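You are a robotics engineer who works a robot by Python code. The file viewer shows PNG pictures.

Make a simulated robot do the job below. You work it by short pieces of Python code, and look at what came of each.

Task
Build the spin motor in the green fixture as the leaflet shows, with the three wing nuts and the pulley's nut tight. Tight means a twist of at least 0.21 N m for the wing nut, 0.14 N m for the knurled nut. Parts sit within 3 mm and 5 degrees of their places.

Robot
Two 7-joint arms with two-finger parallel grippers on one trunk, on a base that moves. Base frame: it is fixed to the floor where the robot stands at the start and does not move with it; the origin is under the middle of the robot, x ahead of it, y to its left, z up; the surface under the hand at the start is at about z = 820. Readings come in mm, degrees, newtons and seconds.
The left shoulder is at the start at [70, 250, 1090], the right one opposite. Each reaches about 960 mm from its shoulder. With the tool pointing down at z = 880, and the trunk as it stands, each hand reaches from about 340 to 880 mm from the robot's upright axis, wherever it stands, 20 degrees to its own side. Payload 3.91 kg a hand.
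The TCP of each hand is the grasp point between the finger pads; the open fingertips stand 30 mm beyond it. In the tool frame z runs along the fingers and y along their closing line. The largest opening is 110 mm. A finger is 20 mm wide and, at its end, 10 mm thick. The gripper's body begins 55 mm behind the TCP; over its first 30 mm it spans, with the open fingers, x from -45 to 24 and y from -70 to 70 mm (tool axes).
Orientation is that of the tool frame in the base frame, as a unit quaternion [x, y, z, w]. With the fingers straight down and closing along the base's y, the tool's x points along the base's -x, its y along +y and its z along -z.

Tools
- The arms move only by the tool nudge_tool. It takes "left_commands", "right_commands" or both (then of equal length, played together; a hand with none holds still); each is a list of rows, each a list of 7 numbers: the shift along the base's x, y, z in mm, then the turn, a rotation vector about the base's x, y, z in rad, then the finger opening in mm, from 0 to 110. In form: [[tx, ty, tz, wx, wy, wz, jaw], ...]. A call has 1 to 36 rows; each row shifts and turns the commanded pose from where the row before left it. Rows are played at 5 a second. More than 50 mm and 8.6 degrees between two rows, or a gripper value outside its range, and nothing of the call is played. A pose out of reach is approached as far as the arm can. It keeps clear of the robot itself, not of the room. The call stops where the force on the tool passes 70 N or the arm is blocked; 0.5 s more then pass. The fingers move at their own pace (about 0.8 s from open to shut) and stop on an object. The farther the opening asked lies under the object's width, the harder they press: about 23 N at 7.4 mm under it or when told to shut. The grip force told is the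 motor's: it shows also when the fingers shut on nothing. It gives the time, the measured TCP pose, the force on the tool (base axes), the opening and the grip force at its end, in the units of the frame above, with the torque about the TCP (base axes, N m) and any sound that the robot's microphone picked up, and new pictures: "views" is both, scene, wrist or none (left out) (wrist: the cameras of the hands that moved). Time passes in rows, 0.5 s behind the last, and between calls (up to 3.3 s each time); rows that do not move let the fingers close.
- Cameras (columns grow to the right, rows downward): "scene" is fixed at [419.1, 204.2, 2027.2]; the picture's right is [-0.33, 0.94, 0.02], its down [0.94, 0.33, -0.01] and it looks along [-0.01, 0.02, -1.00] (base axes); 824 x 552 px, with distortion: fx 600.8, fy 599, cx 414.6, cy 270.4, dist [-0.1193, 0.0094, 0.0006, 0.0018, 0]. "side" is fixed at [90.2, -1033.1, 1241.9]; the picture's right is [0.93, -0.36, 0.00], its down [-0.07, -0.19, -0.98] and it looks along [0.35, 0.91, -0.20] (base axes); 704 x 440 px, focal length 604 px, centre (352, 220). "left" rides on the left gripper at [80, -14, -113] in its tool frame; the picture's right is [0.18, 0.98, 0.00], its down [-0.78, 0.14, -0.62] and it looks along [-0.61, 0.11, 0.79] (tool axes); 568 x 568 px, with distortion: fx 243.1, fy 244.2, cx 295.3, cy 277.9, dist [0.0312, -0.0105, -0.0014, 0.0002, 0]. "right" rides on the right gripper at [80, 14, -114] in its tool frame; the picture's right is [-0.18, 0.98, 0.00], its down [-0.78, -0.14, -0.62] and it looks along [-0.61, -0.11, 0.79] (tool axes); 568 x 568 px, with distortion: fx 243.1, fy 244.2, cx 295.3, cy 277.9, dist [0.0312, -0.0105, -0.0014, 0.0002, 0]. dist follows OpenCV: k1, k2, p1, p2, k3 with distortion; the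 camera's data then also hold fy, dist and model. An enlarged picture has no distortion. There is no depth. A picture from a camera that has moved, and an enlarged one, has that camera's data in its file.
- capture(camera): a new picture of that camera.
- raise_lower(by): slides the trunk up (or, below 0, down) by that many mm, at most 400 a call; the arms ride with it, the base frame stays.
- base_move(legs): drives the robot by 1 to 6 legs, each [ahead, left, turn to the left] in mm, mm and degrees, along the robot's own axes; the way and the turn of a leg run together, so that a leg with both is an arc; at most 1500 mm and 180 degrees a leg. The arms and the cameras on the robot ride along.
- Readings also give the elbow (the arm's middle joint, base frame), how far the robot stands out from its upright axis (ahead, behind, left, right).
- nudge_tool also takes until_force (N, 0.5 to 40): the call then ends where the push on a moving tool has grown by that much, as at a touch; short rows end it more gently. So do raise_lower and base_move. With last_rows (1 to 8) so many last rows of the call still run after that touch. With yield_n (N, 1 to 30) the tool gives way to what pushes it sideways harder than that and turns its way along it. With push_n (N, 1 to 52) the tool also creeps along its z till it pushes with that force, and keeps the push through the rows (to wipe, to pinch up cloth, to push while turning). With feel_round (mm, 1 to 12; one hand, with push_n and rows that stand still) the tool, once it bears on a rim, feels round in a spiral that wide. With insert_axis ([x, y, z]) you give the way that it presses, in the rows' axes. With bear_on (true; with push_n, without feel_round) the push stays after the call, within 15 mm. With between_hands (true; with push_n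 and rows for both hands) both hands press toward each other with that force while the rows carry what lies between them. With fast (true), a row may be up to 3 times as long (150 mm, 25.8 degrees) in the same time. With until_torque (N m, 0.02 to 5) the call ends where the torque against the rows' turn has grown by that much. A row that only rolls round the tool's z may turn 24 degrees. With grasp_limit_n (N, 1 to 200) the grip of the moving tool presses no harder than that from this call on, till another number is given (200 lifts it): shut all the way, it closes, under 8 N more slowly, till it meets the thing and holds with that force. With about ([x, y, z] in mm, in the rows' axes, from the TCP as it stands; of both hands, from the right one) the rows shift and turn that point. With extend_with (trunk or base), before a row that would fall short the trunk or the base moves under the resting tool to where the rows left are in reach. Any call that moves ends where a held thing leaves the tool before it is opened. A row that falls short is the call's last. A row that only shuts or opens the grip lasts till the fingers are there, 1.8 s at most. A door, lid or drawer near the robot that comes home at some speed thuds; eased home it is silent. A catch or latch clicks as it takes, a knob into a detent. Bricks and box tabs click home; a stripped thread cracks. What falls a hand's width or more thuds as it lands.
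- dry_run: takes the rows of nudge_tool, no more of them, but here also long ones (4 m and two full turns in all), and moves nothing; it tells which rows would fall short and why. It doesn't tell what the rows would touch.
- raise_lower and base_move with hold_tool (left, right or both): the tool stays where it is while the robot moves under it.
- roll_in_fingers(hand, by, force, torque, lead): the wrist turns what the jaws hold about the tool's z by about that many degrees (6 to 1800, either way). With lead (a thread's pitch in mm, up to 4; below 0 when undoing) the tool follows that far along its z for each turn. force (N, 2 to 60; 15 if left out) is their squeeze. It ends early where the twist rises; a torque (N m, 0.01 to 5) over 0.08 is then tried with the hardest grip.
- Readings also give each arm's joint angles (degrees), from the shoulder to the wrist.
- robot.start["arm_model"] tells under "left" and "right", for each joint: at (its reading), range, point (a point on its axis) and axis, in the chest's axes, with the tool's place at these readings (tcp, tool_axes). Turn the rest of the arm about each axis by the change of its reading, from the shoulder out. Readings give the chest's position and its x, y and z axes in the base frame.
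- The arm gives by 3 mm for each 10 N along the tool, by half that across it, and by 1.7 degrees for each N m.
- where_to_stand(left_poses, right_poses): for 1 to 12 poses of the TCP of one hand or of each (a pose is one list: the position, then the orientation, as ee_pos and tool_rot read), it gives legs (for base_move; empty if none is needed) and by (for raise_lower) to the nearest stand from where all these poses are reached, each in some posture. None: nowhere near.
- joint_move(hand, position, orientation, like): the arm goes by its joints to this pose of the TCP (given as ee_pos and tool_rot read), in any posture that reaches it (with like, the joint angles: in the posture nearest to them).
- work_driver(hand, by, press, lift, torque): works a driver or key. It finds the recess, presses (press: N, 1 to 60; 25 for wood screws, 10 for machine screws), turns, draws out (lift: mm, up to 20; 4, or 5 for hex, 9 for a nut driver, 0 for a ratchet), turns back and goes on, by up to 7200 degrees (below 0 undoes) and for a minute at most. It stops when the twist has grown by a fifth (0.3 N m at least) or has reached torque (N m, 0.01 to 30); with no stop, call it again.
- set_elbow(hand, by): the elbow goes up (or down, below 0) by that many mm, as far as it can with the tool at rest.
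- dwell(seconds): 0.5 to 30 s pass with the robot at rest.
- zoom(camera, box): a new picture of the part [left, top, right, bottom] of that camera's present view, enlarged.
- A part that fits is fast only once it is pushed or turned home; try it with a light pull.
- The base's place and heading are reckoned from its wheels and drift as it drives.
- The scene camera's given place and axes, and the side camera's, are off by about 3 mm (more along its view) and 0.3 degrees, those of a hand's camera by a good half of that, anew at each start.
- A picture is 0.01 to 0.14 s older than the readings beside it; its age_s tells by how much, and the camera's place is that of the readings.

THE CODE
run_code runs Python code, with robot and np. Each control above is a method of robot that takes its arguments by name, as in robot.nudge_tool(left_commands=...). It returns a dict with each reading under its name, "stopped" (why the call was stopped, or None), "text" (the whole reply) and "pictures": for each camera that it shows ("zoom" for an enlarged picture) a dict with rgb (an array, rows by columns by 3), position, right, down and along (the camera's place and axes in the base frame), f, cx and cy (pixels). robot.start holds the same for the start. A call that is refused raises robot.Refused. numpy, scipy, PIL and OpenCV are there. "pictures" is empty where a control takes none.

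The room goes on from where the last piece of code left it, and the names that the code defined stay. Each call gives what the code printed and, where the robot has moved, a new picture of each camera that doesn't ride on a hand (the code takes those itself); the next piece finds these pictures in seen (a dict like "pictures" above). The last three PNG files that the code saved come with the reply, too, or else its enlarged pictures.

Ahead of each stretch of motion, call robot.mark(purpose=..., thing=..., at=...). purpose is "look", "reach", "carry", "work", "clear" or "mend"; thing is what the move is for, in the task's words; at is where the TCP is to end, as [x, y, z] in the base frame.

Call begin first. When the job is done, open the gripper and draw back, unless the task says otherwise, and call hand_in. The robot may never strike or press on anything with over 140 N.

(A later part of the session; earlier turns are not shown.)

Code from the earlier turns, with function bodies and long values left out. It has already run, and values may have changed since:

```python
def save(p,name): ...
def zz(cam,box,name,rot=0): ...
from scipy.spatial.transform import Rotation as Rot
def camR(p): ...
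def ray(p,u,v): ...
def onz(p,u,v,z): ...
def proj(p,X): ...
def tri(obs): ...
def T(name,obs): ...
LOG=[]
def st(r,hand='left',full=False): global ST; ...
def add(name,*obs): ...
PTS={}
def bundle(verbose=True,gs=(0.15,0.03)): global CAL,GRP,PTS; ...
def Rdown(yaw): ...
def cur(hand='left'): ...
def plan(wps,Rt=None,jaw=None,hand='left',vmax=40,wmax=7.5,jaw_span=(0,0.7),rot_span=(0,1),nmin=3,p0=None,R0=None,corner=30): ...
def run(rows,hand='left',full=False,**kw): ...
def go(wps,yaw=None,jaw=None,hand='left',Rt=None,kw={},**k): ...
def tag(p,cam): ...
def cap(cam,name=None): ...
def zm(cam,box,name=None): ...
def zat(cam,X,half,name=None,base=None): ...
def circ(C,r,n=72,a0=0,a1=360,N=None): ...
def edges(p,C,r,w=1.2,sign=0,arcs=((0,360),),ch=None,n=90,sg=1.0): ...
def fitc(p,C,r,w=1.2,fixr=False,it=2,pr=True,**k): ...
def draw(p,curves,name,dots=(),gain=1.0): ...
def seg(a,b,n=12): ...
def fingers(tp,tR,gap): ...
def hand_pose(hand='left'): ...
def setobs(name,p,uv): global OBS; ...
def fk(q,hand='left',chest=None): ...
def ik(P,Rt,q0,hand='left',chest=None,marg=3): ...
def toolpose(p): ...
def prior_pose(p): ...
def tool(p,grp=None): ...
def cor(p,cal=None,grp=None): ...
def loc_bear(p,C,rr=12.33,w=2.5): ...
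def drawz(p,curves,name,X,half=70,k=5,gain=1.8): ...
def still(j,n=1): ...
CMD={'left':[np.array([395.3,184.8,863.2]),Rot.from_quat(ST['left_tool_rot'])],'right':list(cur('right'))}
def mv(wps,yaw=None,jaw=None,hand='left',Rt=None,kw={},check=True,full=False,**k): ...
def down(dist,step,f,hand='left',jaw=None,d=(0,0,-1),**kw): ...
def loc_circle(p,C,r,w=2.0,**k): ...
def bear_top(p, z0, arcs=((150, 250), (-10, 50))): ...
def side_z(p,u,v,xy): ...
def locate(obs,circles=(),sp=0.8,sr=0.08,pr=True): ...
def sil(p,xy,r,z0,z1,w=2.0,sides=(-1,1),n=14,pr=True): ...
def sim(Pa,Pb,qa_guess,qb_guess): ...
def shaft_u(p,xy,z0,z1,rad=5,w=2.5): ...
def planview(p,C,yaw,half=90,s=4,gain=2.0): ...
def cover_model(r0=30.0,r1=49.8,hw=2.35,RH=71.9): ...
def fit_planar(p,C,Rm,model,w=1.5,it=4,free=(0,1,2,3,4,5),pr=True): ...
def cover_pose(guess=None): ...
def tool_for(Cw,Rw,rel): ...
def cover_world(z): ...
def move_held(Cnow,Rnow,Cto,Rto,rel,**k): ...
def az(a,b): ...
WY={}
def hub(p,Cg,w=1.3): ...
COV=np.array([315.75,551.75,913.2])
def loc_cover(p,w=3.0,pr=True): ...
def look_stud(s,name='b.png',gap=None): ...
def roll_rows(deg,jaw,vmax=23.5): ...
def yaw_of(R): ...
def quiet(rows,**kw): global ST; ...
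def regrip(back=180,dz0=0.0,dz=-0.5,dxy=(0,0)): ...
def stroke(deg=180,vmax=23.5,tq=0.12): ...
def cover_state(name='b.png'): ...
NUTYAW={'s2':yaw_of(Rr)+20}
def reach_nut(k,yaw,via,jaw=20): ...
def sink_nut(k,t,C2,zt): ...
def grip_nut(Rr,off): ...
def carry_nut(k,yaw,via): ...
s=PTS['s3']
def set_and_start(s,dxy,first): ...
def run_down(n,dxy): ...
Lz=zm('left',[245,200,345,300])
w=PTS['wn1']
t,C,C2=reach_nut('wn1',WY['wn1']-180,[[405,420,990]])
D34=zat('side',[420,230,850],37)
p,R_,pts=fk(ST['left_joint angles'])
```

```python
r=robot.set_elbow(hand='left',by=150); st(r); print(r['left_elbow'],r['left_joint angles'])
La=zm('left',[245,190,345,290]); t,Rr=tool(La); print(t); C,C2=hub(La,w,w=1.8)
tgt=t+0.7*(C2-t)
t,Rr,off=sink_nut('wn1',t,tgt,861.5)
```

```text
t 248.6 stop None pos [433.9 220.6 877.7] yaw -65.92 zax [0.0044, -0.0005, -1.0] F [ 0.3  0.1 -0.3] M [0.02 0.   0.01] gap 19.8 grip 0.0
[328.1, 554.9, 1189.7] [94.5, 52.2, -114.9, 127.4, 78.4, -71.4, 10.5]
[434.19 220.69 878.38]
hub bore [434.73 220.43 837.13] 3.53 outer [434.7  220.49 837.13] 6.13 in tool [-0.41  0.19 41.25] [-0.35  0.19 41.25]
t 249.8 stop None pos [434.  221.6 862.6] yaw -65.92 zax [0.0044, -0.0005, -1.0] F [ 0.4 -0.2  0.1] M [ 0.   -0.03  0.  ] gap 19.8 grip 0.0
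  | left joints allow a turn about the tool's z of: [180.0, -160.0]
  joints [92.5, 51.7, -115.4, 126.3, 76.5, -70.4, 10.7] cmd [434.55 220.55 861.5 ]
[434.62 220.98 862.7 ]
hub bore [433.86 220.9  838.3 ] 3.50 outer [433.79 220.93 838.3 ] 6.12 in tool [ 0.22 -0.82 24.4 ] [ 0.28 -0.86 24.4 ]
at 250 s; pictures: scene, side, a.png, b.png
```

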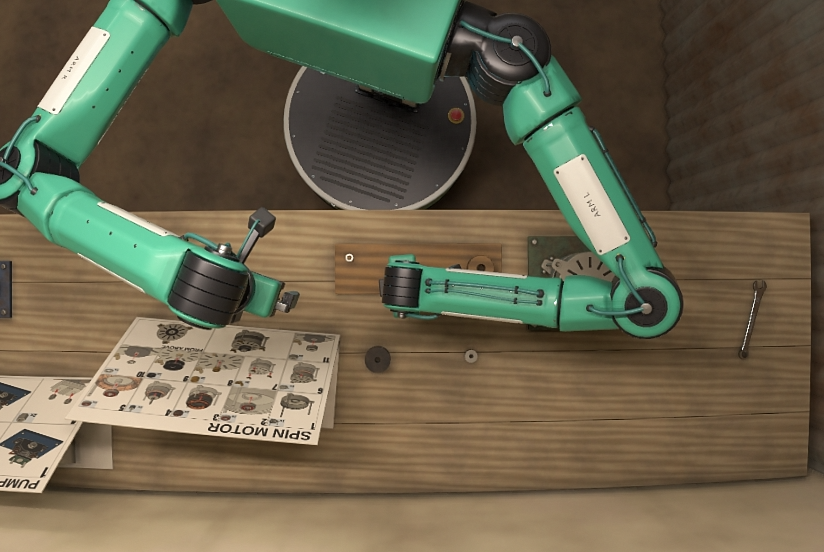

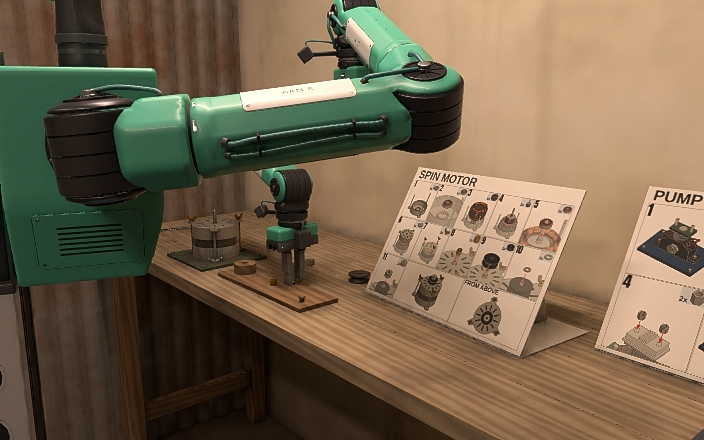

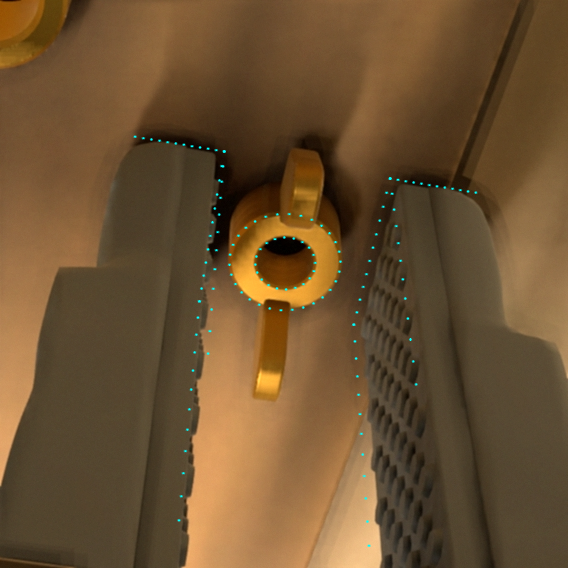

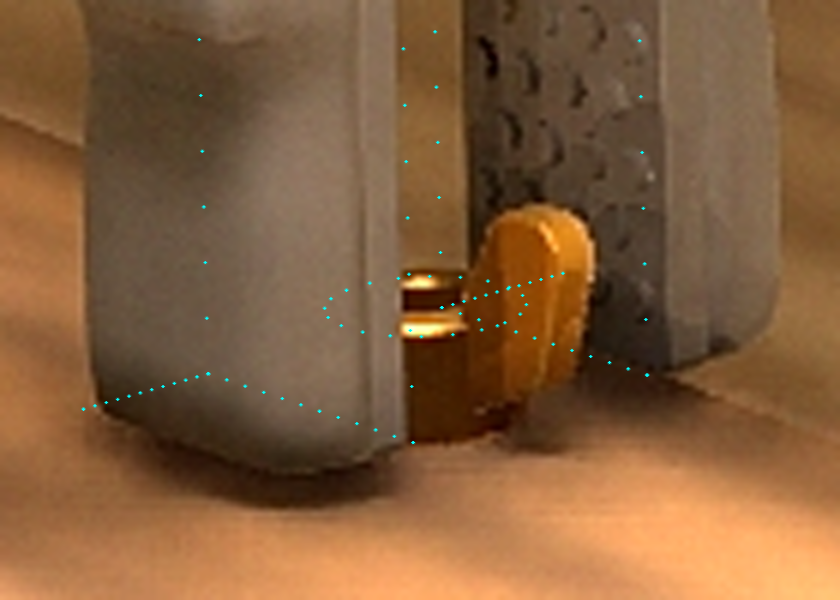

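```python
r=run(still(0,1))
La=zm('left',[245,200,345,300]); t,Rr=tool(La); C,C2=hub(La,t+Rr.apply([0,0,25.5]),w=1.5); NT=Rr.inv().apply((C+C2)/2-t); print(NT)
CMD['left'][0]=np.array([434.9,221.0,862.4])
s=PTS['s1']; robot.mark(purpose='carry',thing='third wing nut onto its stud',at=[float(s[0]),float(s[1]),951])
def carry_nut(k,yaw,via):
    s=PTS[k]; c=CMD['left'][0]
    r=mv([[c[0],c[1],900]]+via+[[s[0],s[1],985],[s[0],s[1],958.5]],yaw,corner=22,vmax=30,wmax=8,rot_span=(0.08,0.92))
    if r:
        La=zm('left',[150,100,450,400]); t,Rr=tool(La)
        D=zat('side',[s[0],s[1],930],37)
        save(np.clip(La['rgb']*1.5,0,255),'a.png')
        return La,D
La,D35=carry_nut('s1',105,[[345,400,985]])
t,Rr=loc_cover(La); nb=t+Rr.apply(NT+[0,0,8.2]); print('nut bottom',nb,'stud',s)
drawz(D35,fingers(t,Rr,12.4)+[circ(s,2.2,12),circ(nb,6.3,20)],'b.png',s+[0,0,8],half=50,k=6,gain=2.2)
draw(La,[circ(s,2.2,12),circ([s[0],s[1],913.2],4.1,16),circ(COV,58.6,100),circ(PTS['b1'],3,10),circ(PTS['b3'],3,10)],'a.png',gain=1.5)
```

```text
t 250.5 stop None pos [433.9 221.8 862.3] yaw -65.92 zax [0.0028, 0.0006, -1.0] F [0.6 0.1 1. ] M [-0.03  0.   -0.01] gap 12.2 grip 22.8
  | left joints allow a turn about the tool's z of: [180.0, -160.0]
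hub bore [435.13 220.82 836.91] 3.49 outer [435.54 221.03 836.91] 5.78 in tool [-0.68  0.33 25.5 ] [-0.66  0.79 25.5 ]
[-0.67  0.56 25.5 ]
t 256.6 stop None pos [302.8 481.7 958.5] yaw 104.70 zax [0.0, -0.0, -1.0] F [ 0.2 -0.8 -0.2] M [ 0.   -0.03  0.  ] gap 12.2 grip 23.3
  | left joints allow a turn about the tool's z of: [300.0, -40.0]
  joints [106.8, 109.2, -109.4, 135.9, 83.7, -91.4, 132.4] cmd [302.73 481.4  958.5 ]
by cover: shift [-0.96 -0.51  0.3   0.    0.   -0.04] mad 0.110 84 tool [302.72 480.9  959.53]
nut bottom [302.01 481.39 925.83] stud [302.73 481.4  920.73]
at 257 s; pictures: scene, side, b.png, a.png
```

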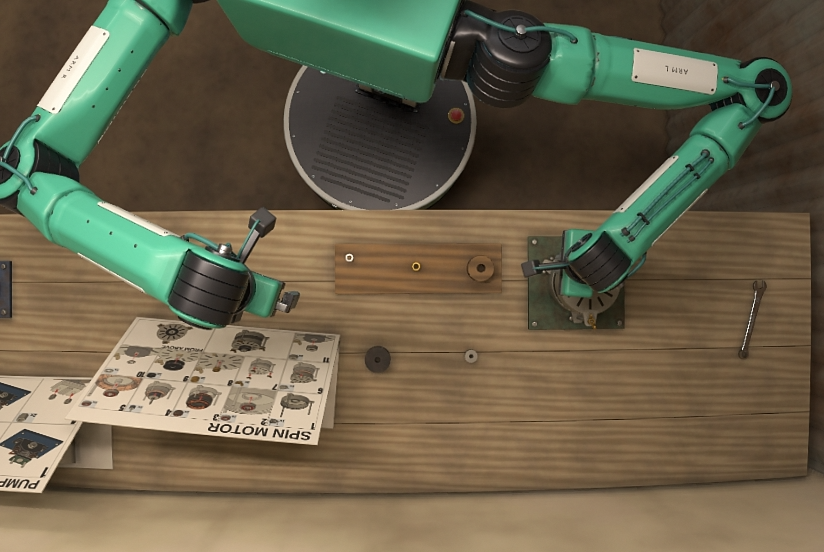

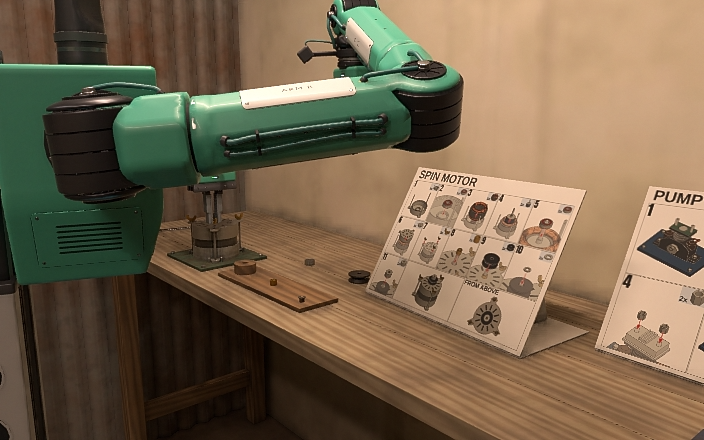

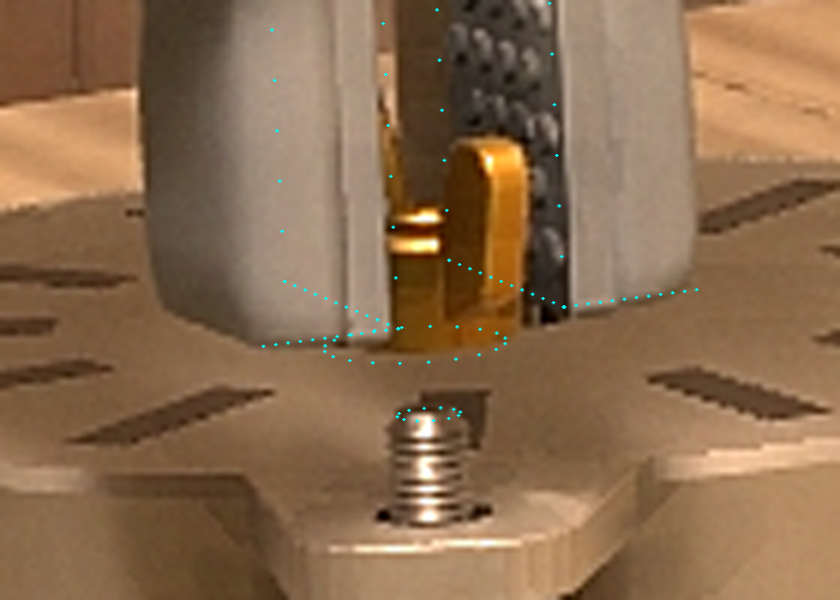

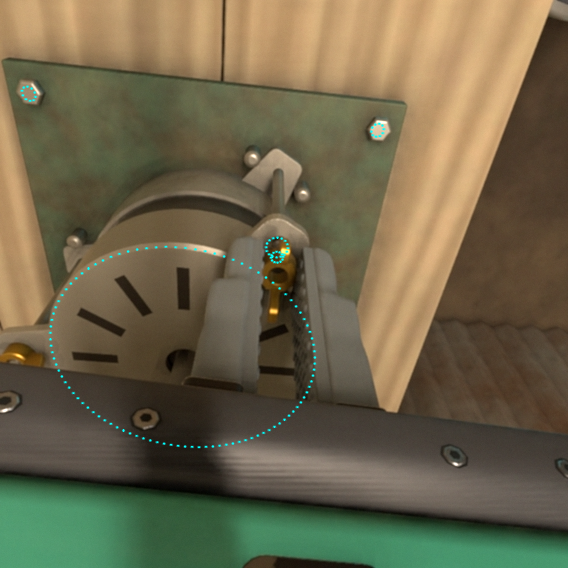

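```python
NT=np.array([-0.4,0.15,25.0]); CMD['left'][0]=np.array([302.9,481.3,958.8])
r=mv([CMD['left'][0]+[0,-0.1,-3]],vmax=2,nmin=2)
r=down(9,0.8,4)
La,D31=look_stud(s,'c.png')
z0=cur()[0][2]; print(z0)
if z0<952.2:
    robot.mark(purpose='work',thing='screw on the third wing nut',at=[float(s[0]),float(s[1]),947])
    r=run(still(0,1)+roll_rows(228,0),push_n=4,until_torque=0.2); print(r['left_joint angles'])
    La,D31=look_stud(s)
    Lz=zm('left',[245,200,345,300]); save(np.clip(Lz['rgb']*2.0,0,255),'a.png'); loc_cover(La)
```

```text
t 257.5 stop None pos [300.3 481.1 955.6] yaw 104.70 zax [0.0, -0.0, -1.0] F [-0.7  0.2 -0.1] M [ 0.   -0.03 -0.01] gap 12.2 grip 23.6
  | left joints allow a turn about the tool's z of: [300.0, -40.0]
  joints [106.4, 109.2, -109.8, 136.0, 83.2, -90.9, 132.5] cmd [302.9 481.2 955.8]
t 259.7 stop stopped in row 9 (left hand): the force on the tool changed by as much as was asked; the commanded pose now lies on the row's line, as far along as the tool got pos [301.  481.4 949.6] yaw 104.70 zax [-0.0016, 0.0012, -1.0] F [-1.2  2.6 -0.3] M [0.06 0.04 0.  ] gap 12.2 grip 23.3
  | left joints allow a turn about the tool's z of: [300.0, -40.0]
  | stopped in row 9 (left hand): the force on the tool changed by as much as was asked; the commanded pose now lies on the row's line, as far along as the tool got
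949.6
t 262.8 stop None pos [301.3 480.8 949.1] yaw -122.87 zax [-0.0026, -0.0037, -1.0] F [-2.9  2.1  4.7] M [0.08 0.1  0.05] gap 12.2 grip 22.9
  | left joints allow a turn about the tool's z of: [70.0, -260.0]
[83.4, 107.5, -92.8, 135.6, 85.1, -82.2, -94.5]
by cover: shift [ 0.43  1.51 -0.16  0.    0.   -0.1 ] mad 0.058 159 tool [302.23 481.72 949.77]
at 263 s; pictures: scene, side, c.png, b.png, a.png
```

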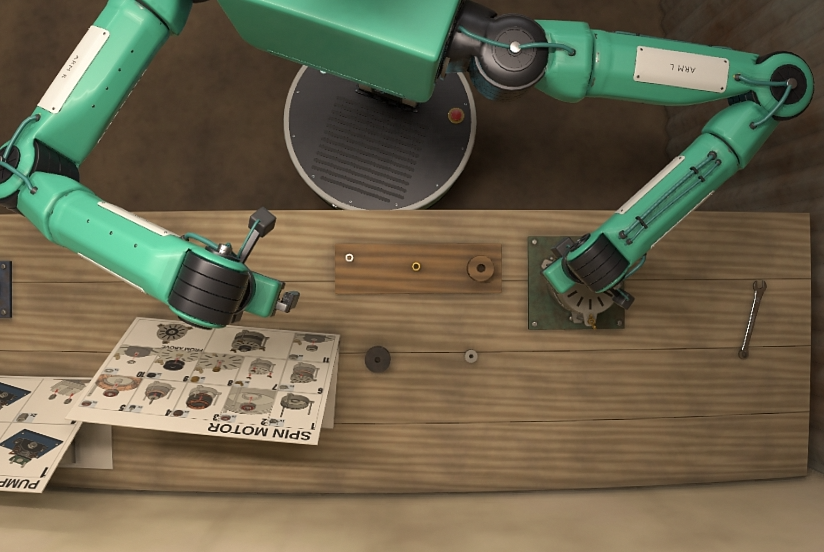

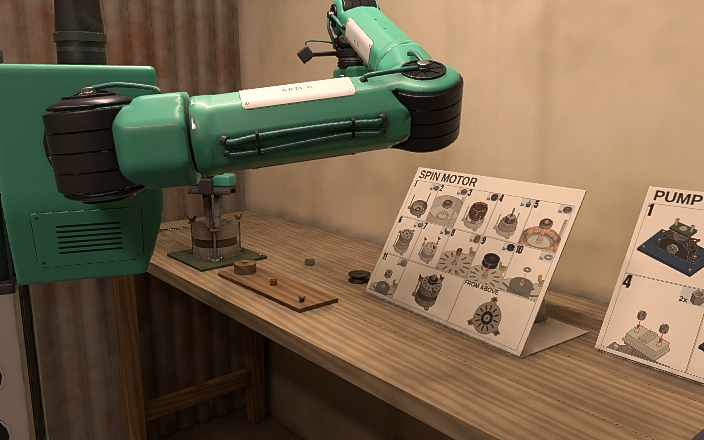

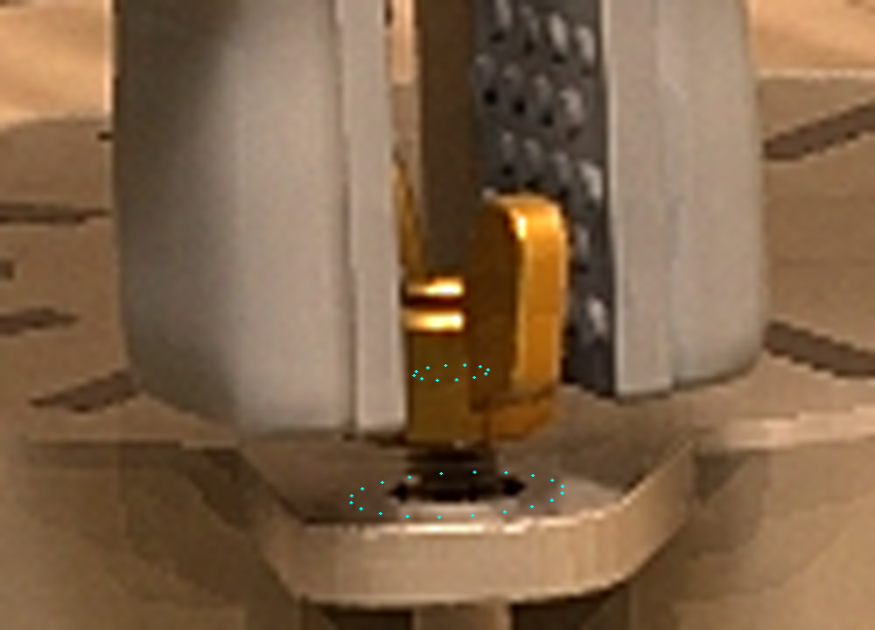

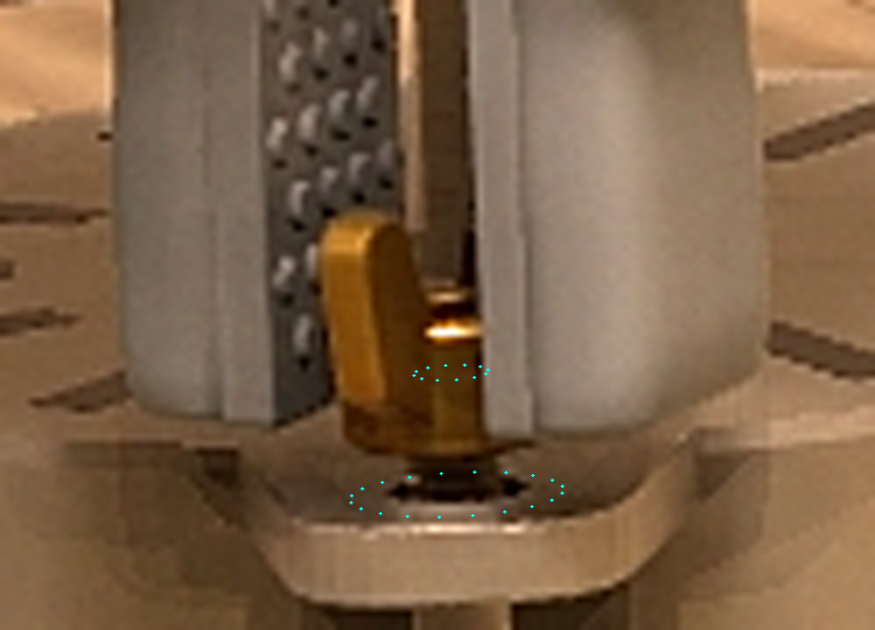

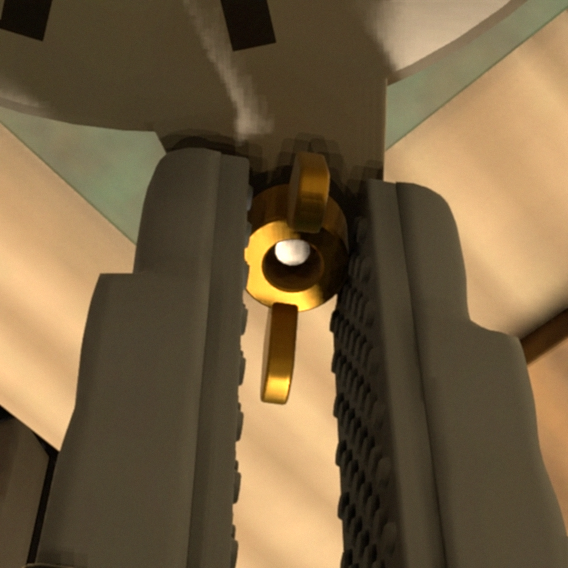

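```python
CMD['left']=[np.array([302.6,481.5,947.8]),Rdown(105-228)]
def run_down(n,dxy):
    tot=0
    for i in range(n):
        r=regrip(dz0=1.8 if i==0 else 0,dz=0.0 if i==0 else -0.42,dxy=dxy if i==0 else (0,0))
        r,a=stroke(); tot+=a
        if r['stopped']: break
    return r,tot
r,tot=run_down(6,(-0.5,0.15)); print(tot)
La,D31=look_stud(s,'c.png')
if r['stopped'] is None:
    for i in range(2):
        r=regrip(dz=-0.3); r,a=stroke(vmax=12)
        if r['stopped']: break
La,D31=look_stud(s); D33=cover_state('a.png')
```

```text
t 268.7 turned 180 z [303.0, 481.9, 949.3] F [2.0, 2.5, 0.2] M [0.06, 0.03, 0.01] gap 12.2 j7 -94.6 None
t 274.4 turned 180 z [300.4, 480.9, 948.4] F [-0.9, 1.3, -0.3] M [0.04, 0.03, 0.02] gap 12.2 j7 -94.5 None
t 280.1 turned 180 z [300.7, 480.7, 949.1] F [0.7, 2.9, 1.0] M [0.09, 0.04, 0.04] gap 12.1 j7 -94.4 None
t 285.9 turned 180 z [301.5, 481.6, 948.1] F [-0.6, -1.0, 0.0] M [-0.08, -0.01, 0.02] gap 12.1 j7 -95.0 None
t 291.7 turned 180 z [301.4, 481.3, 947.6] F [-1.6, 2.5, 0.5] M [0.05, 0.05, 0.03] gap 11.5 j7 -94.5 None
t 297.5 turned 180 z [302.0, 481.2, 946.6] F [0.6, -1.9, -0.4] M [0.06, -0.03, -0.02] gap 11.2 j7 -94.6 None
1080.7682968011814
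  | stopped in row 16 (left hand): the torque grew by the amount asked; the commanded pose is now the measured one
t 304.7 turned 169 z [301.9, 481.6, 946.7] F [0.9, -0.6, -0.4] M [-0.01, -0.01, -0.11] gap 11.3 j7 -83.5 stopped in row 16 (left hand): the torque grew by the amount asked; the commanded pose is now the measured one
at 305 s; pictures: scene, side, c.png, b.png, a.png
```

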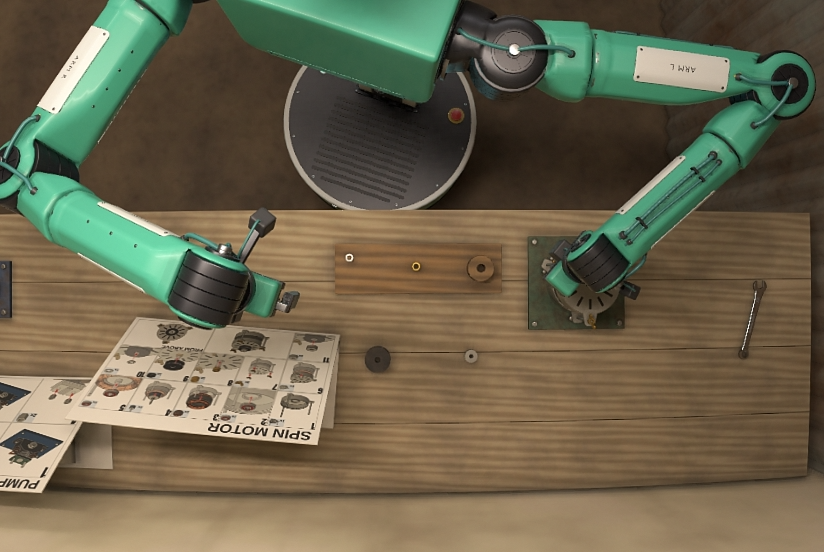

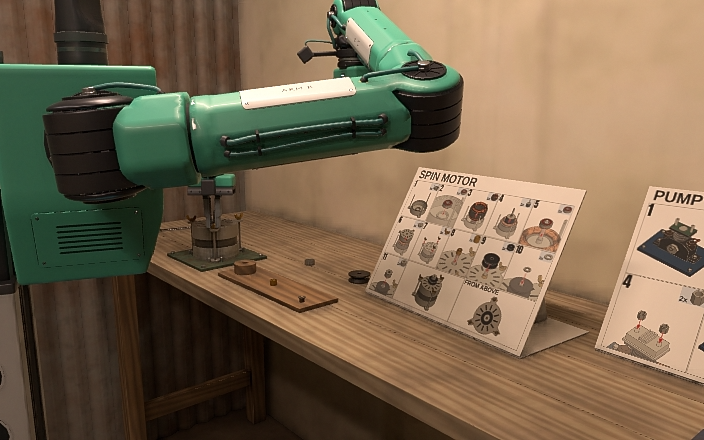

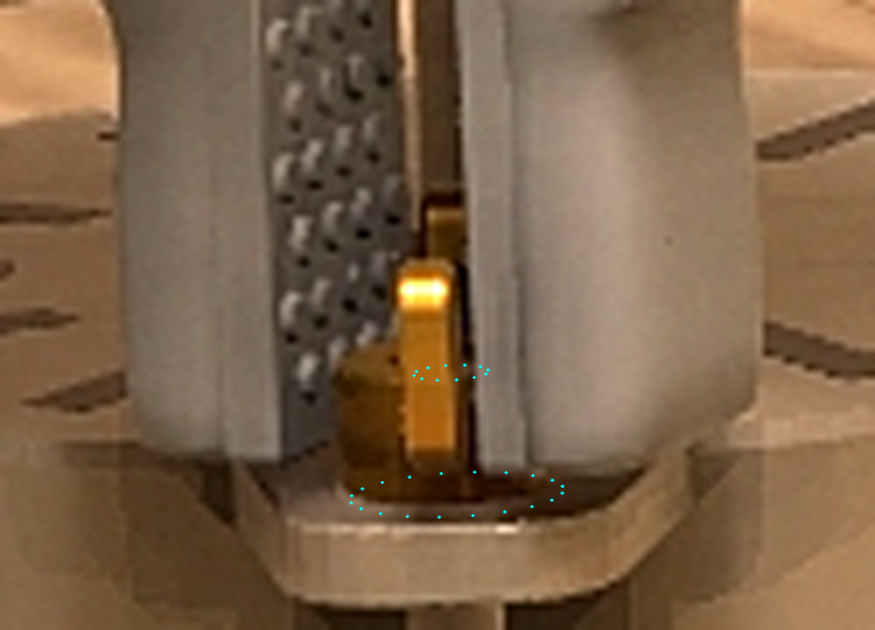

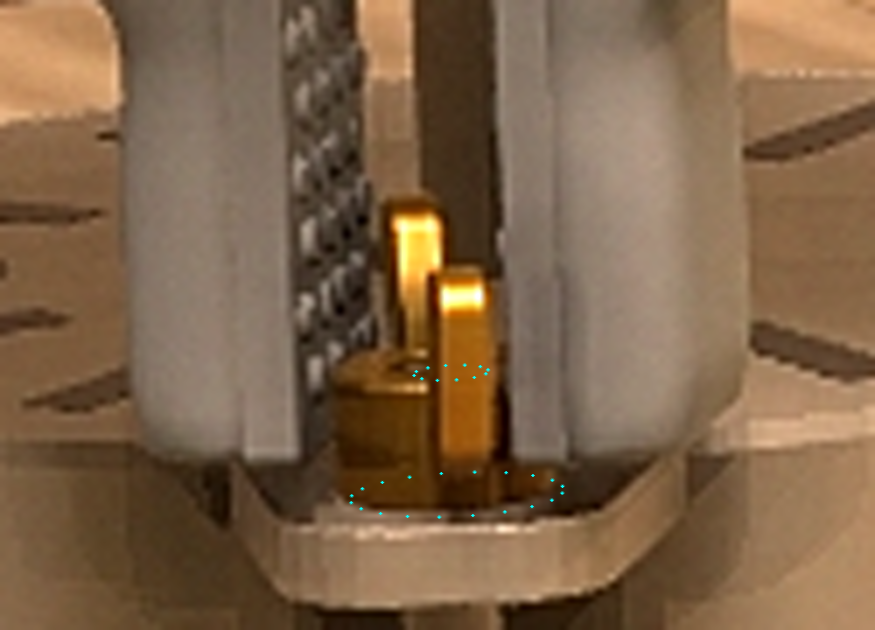

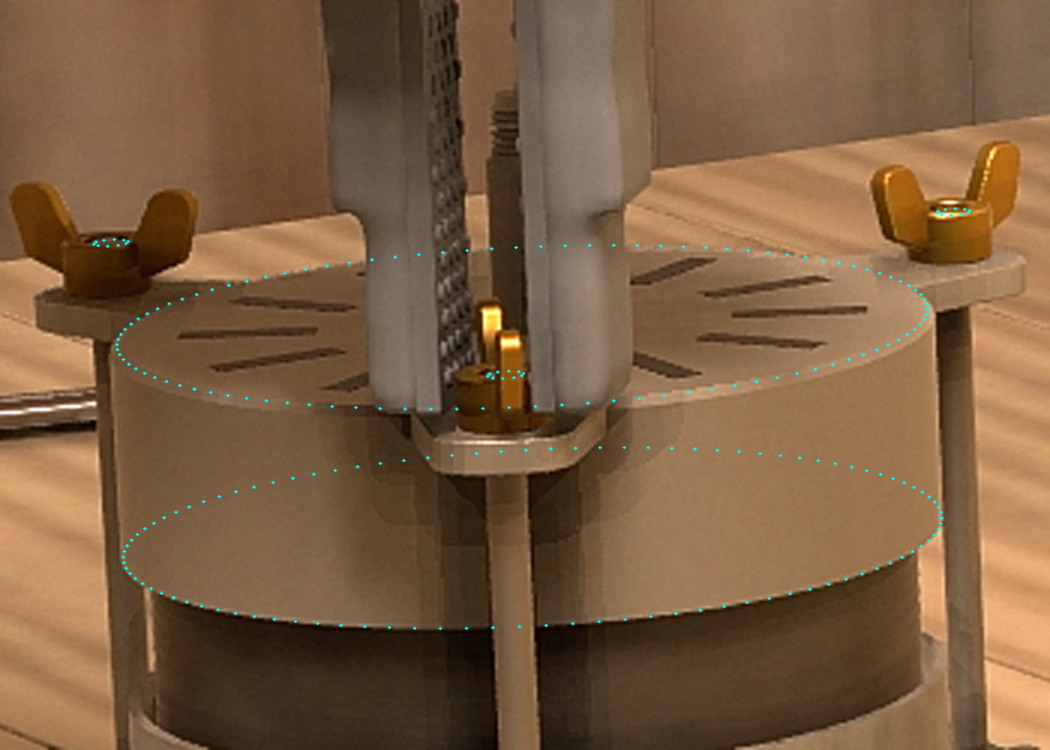

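```python
NUTYAW['s1']=yaw_of(cur()[1])+20; print(NUTYAW)
def goto_nut(k,yaw,what):
    s=PTS[k]; c=CMD['left'][0]
    robot.mark(purpose='reach',thing=what,at=[float(s[0]),float(s[1]),946.5])
    r=run(still(26,1))
    r=mv([[c[0],c[1],992],[s[0]-0.3,s[1],992],[s[0]-0.3,s[1],946.5]],yaw,corner=8,rot_span=(0.2,0.8),vmax=22,wmax=8.3)
    La=zm('left',[130,40,470,380]); t,Rr=loc_cover(La)
    Lz=zm('left',[235,190,355,310]); save(np.clip(Lz['rgb']*1.8,0,255),'a.png')
    look_stud(s)
    return t,Rr
CMD['left'][0]=np.array([302.4,481.5,947.0])
s=PTS['s3']; t,Rr=goto_nut('s3',NUTYAW['s3']+180-12,'second wing nut')
```

```text
{'s2': np.float64(142.4410928278852), 's3': np.float64(-145.181573356073), 's1': np.float64(-91.76186314986873)}
t 305.3 stop None pos [299.4 481.  947.8] yaw -111.03 zax [-0.0032, -0.0095, -0.9999] F [0.2 0.2 0.5] M [-0.01  0.01  0.01] gap 26.6 grip 0.1
  | left joints allow a turn about the tool's z of: [90.0, -250.0]
t 311.8 stop None pos [382.9 574.5 946.9] yaw 23.32 zax [0.0012, 0.0043, -1.0] F [0.2 0.3 1.2] M [ 0.01 -0.01  0.01] gap 26.6 grip 0.0
  | left joints allow a turn about the tool's z of: [210.0, -130.0]
  joints [80.6, 100.0, -88.8, 114.7, 87.8, -81.9, 38.2] cmd [383.69 575.43 946.5 ]
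by cover: shift [-0.37  0.76 -0.17  0.    0.    0.1 ] mad 0.059 140 tool [383.14 574.69 946.95]
at 312 s; pictures: scene, side, a.png, b.png
```

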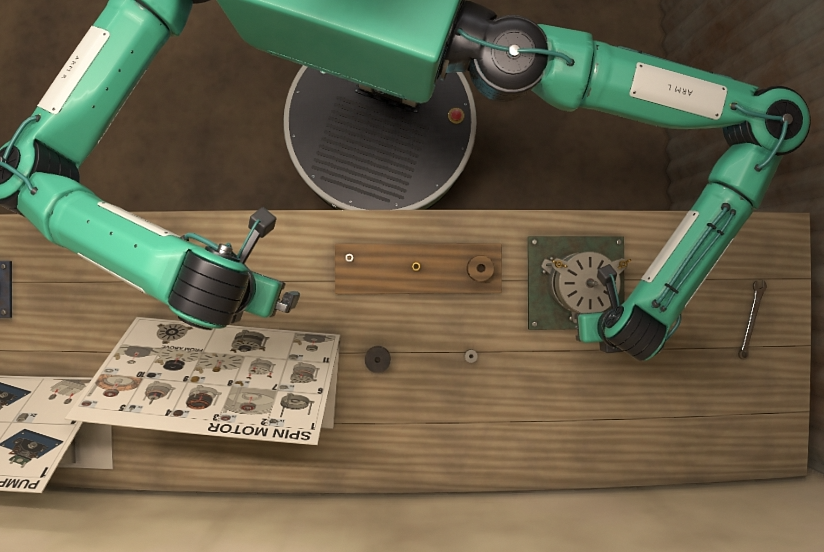

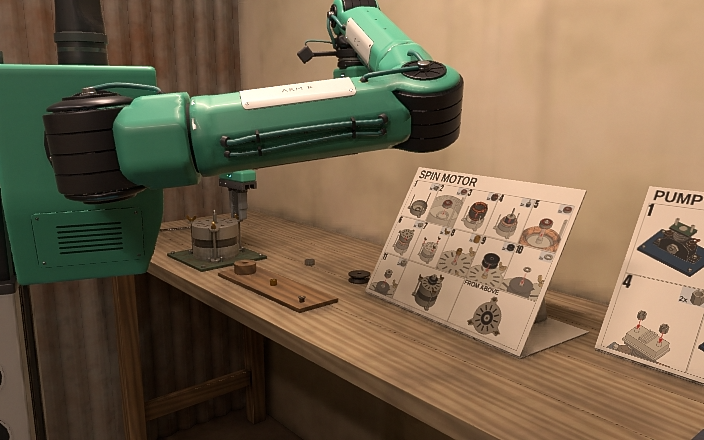

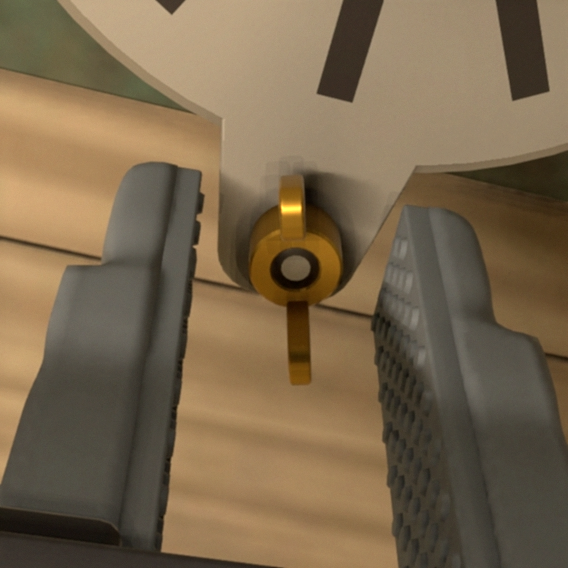

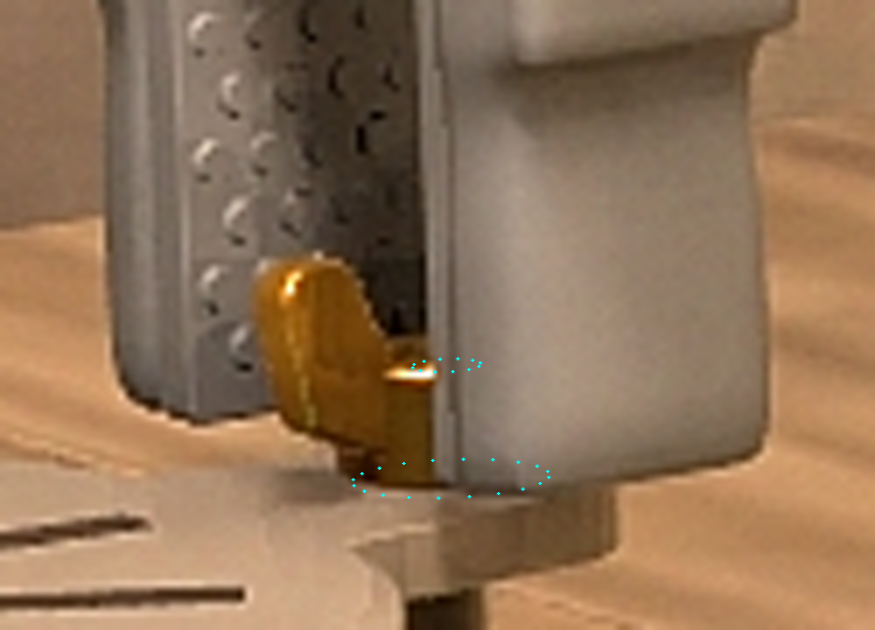

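```python
robot.mark(purpose='work',thing='tighten the second wing nut',at=[float(s[0]),float(s[1]),946.5])
r=quiet(still(0,1)); print(r['left_finger_gap'],r['left_ft_force'],r['left_moment'])
r,a=stroke(150,vmax=8,tq=0.12)
def step(deg,n=1):
    rows=[[0,0,0,0,0,float(-np.radians(deg/n)),0.]]*n
    r=quiet(rows); CMD['left'][1]=Rot.from_euler('z',-deg,degrees=True)*CMD['left'][1]
    print('t',r['time_s'],'yaw %.1f'%yaw_of(cur()[1]),'M',r['left_moment'],'F',r['left_ft_force'],'gap',r['left_finger_gap'],'grip',r['left_grip_force'])
    return r['left_moment'][2]
if r['stopped']:
    print('yaw %.1f'%yaw_of(cur()[1]))
    for i in range(5):
        m=step(3)
        if m>0.24: break
Lz=zm('left',[245,200,345,300]); save(np.clip(Lz['rgb']*1.8,0,255),'a.png')
```

```text
11.6 [-1.1, 1.5, -0.1] [0.0, -0.03, 0.01]
  | stopped in row 15 (left hand): the torque grew by the amount asked; the commanded pose is now the measured one
t 316.3 turned 107 z [383.3, 575.1, 945.5] F [-1.8, 0.6, 0.1] M [0.06, 0.1, -0.05] gap 11.5 j7 -69.6 stopped in row 15 (left hand): the torque grew by the amount asked; the commanded pose is now the measured one
yaw -84.1
t 316.8 yaw -86.1 M [-0.03, 0.02, 0.15] F [-1.0, 1.3, 0.6] gap 11.6 grip 22.9
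t 317.4 yaw -89.2 M [0.04, -0.05, 0.16] F [-2.5, 0.4, 1.1] gap 11.6 grip 23.1
t 318.3 yaw -92.3 M [-0.03, -0.03, 0.1] F [-0.5, 1.3, 0.1] gap 11.6 grip 22.8
t 318.9 yaw -95.2 M [-0.02, -0.05, 0.18] F [-1.7, 1.5, -1.0] gap 11.6 grip 22.7
t 319.4 yaw -98.0 M [0.01, -0.03, 0.2] F [-2.7, -0.1, -2.7] gap 11.6 grip 23.1
at 319 s; pictures: scene, side, a.png
```

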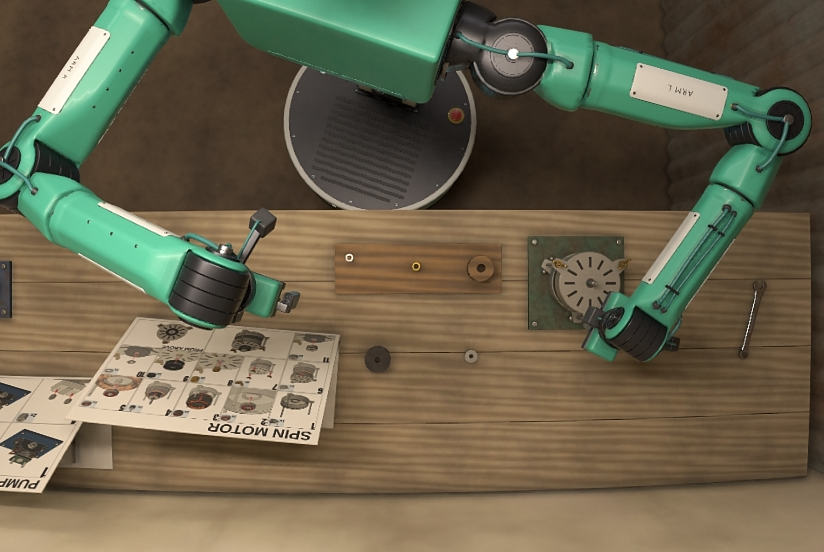

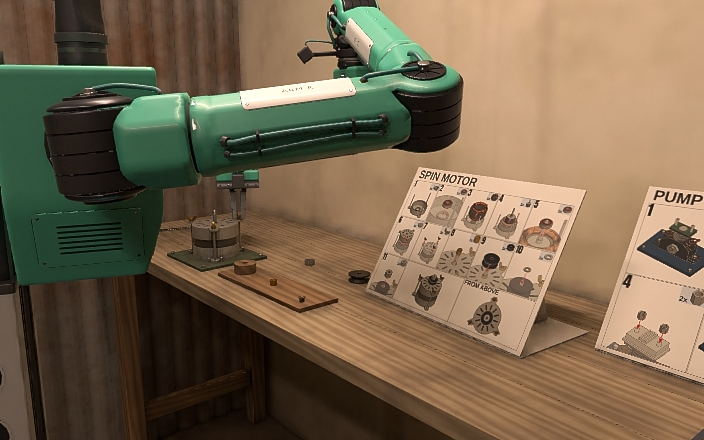

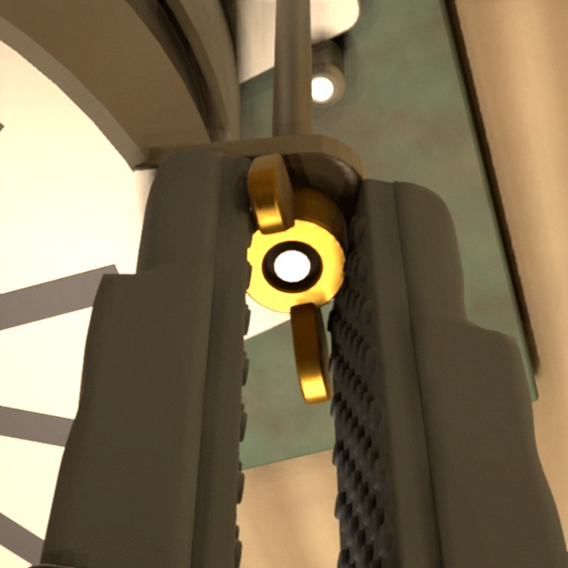

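```python
m=step(12,3)
for i in range(5):
    if m>=0.30: break
    m=step(6,2)
ms=[robot.dwell(seconds=0.5)['left_moment'][2] for _ in range(2)]; print(ms)
Lz=zm('left',[245,200,345,300]); save(np.clip(Lz['rgb']*1.8,0,255),'a.png'); D33=cover_state()
```

```text
t 320.3 yaw -110.0 M [0.07, 0.01, 0.29] F [-2.8, -0.1, -2.8] gap 11.6 grip 23.1
t 321.2 yaw -116.2 M [-0.01, -0.03, 0.26] F [-2.0, 0.6, 0.5] gap 11.3 grip 23.2
t 321.9 yaw -121.9 M [0.13, -0.02, 0.36] F [-1.7, 0.3, -0.8] gap 11.3 grip 23.2
[0.21, 0.19]
at 323 s; pictures: scene, side, a.png, b.png
```

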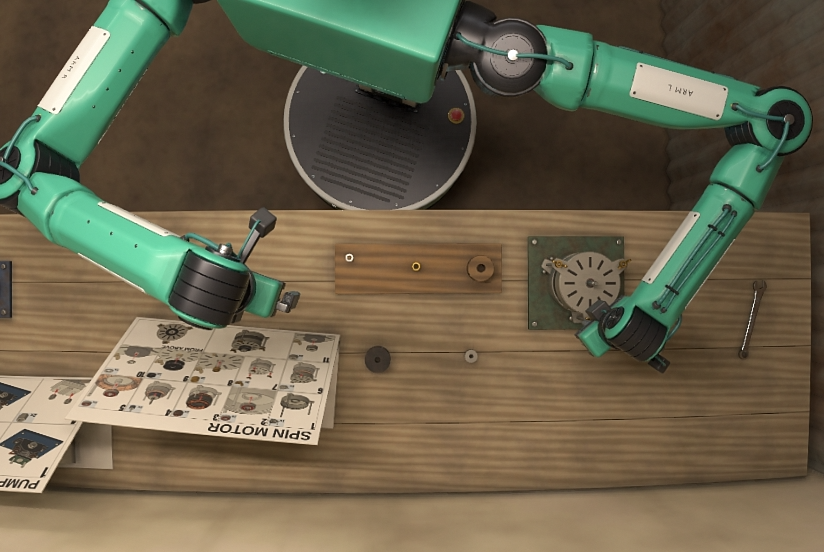

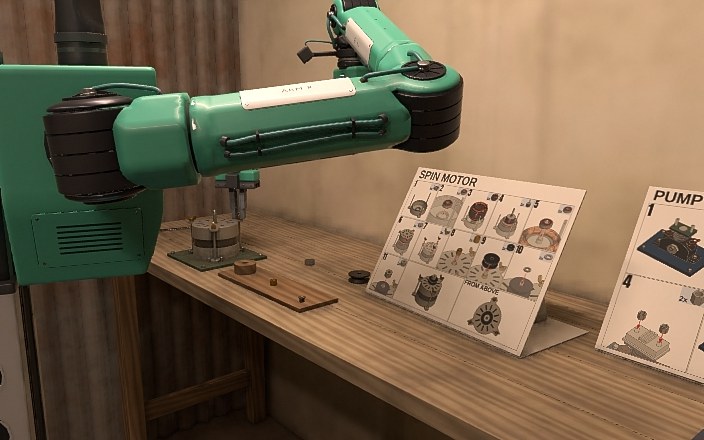

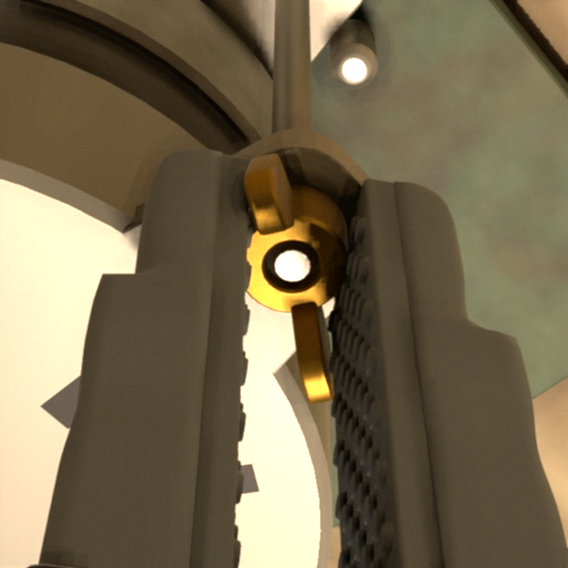

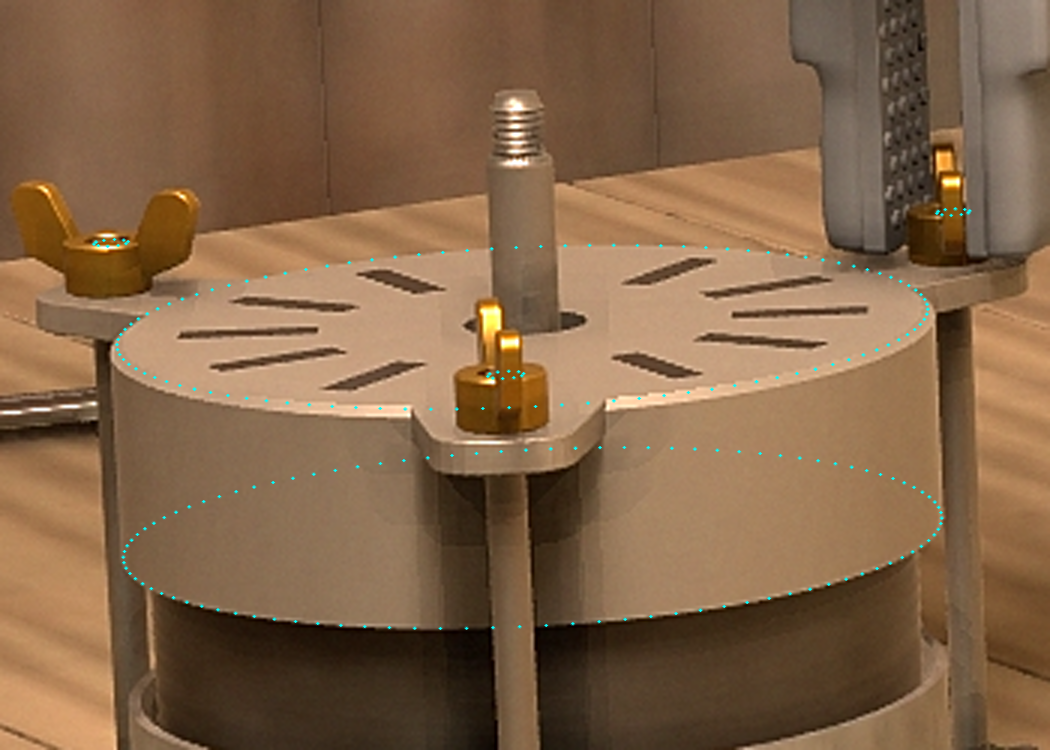

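```python
NUTYAW['s3']=yaw_of(cur()[1])+22
CMD['left'][0]=np.array([383.3,574.9,946.7])
s=PTS['s2']; t,Rr=goto_nut('s2',NUTYAW['s2']-180-12,'first wing nut')
```

```text
t 324.0 stop None pos [382.9 574.7 945.5] yaw -122.61 zax [-0.0018, -0.001, -1.0] F [0.4 1.  0.6] M [0.   0.   0.01] gap 26.3 grip 0.1
  | left joints allow a turn about the tool's z of: [60.0, -280.0]
t 327.9 stop None pos [259.1 597.7 946.9] yaw -49.29 zax [0.0028, -0.0035, -1.0] F [ 0.5 -0.3  0.3] M [ 0.01 -0.01  0.02] gap 26.3 grip 0.0
  | left joints allow a turn about the tool's z of: [120.0, -210.0]
  joints [77.5, 119.4, -89.9, 124.0, 89.2, -77.3, -44.5] cmd [261.33 598.28 946.5 ]
by cover: shift [ 1.68  0.32 -1.81  0.    0.    0.26] mad 0.058 25 tool [261.25 598.16 945.2 ]
at 328 s; pictures: scene, side, a.png, b.png
```

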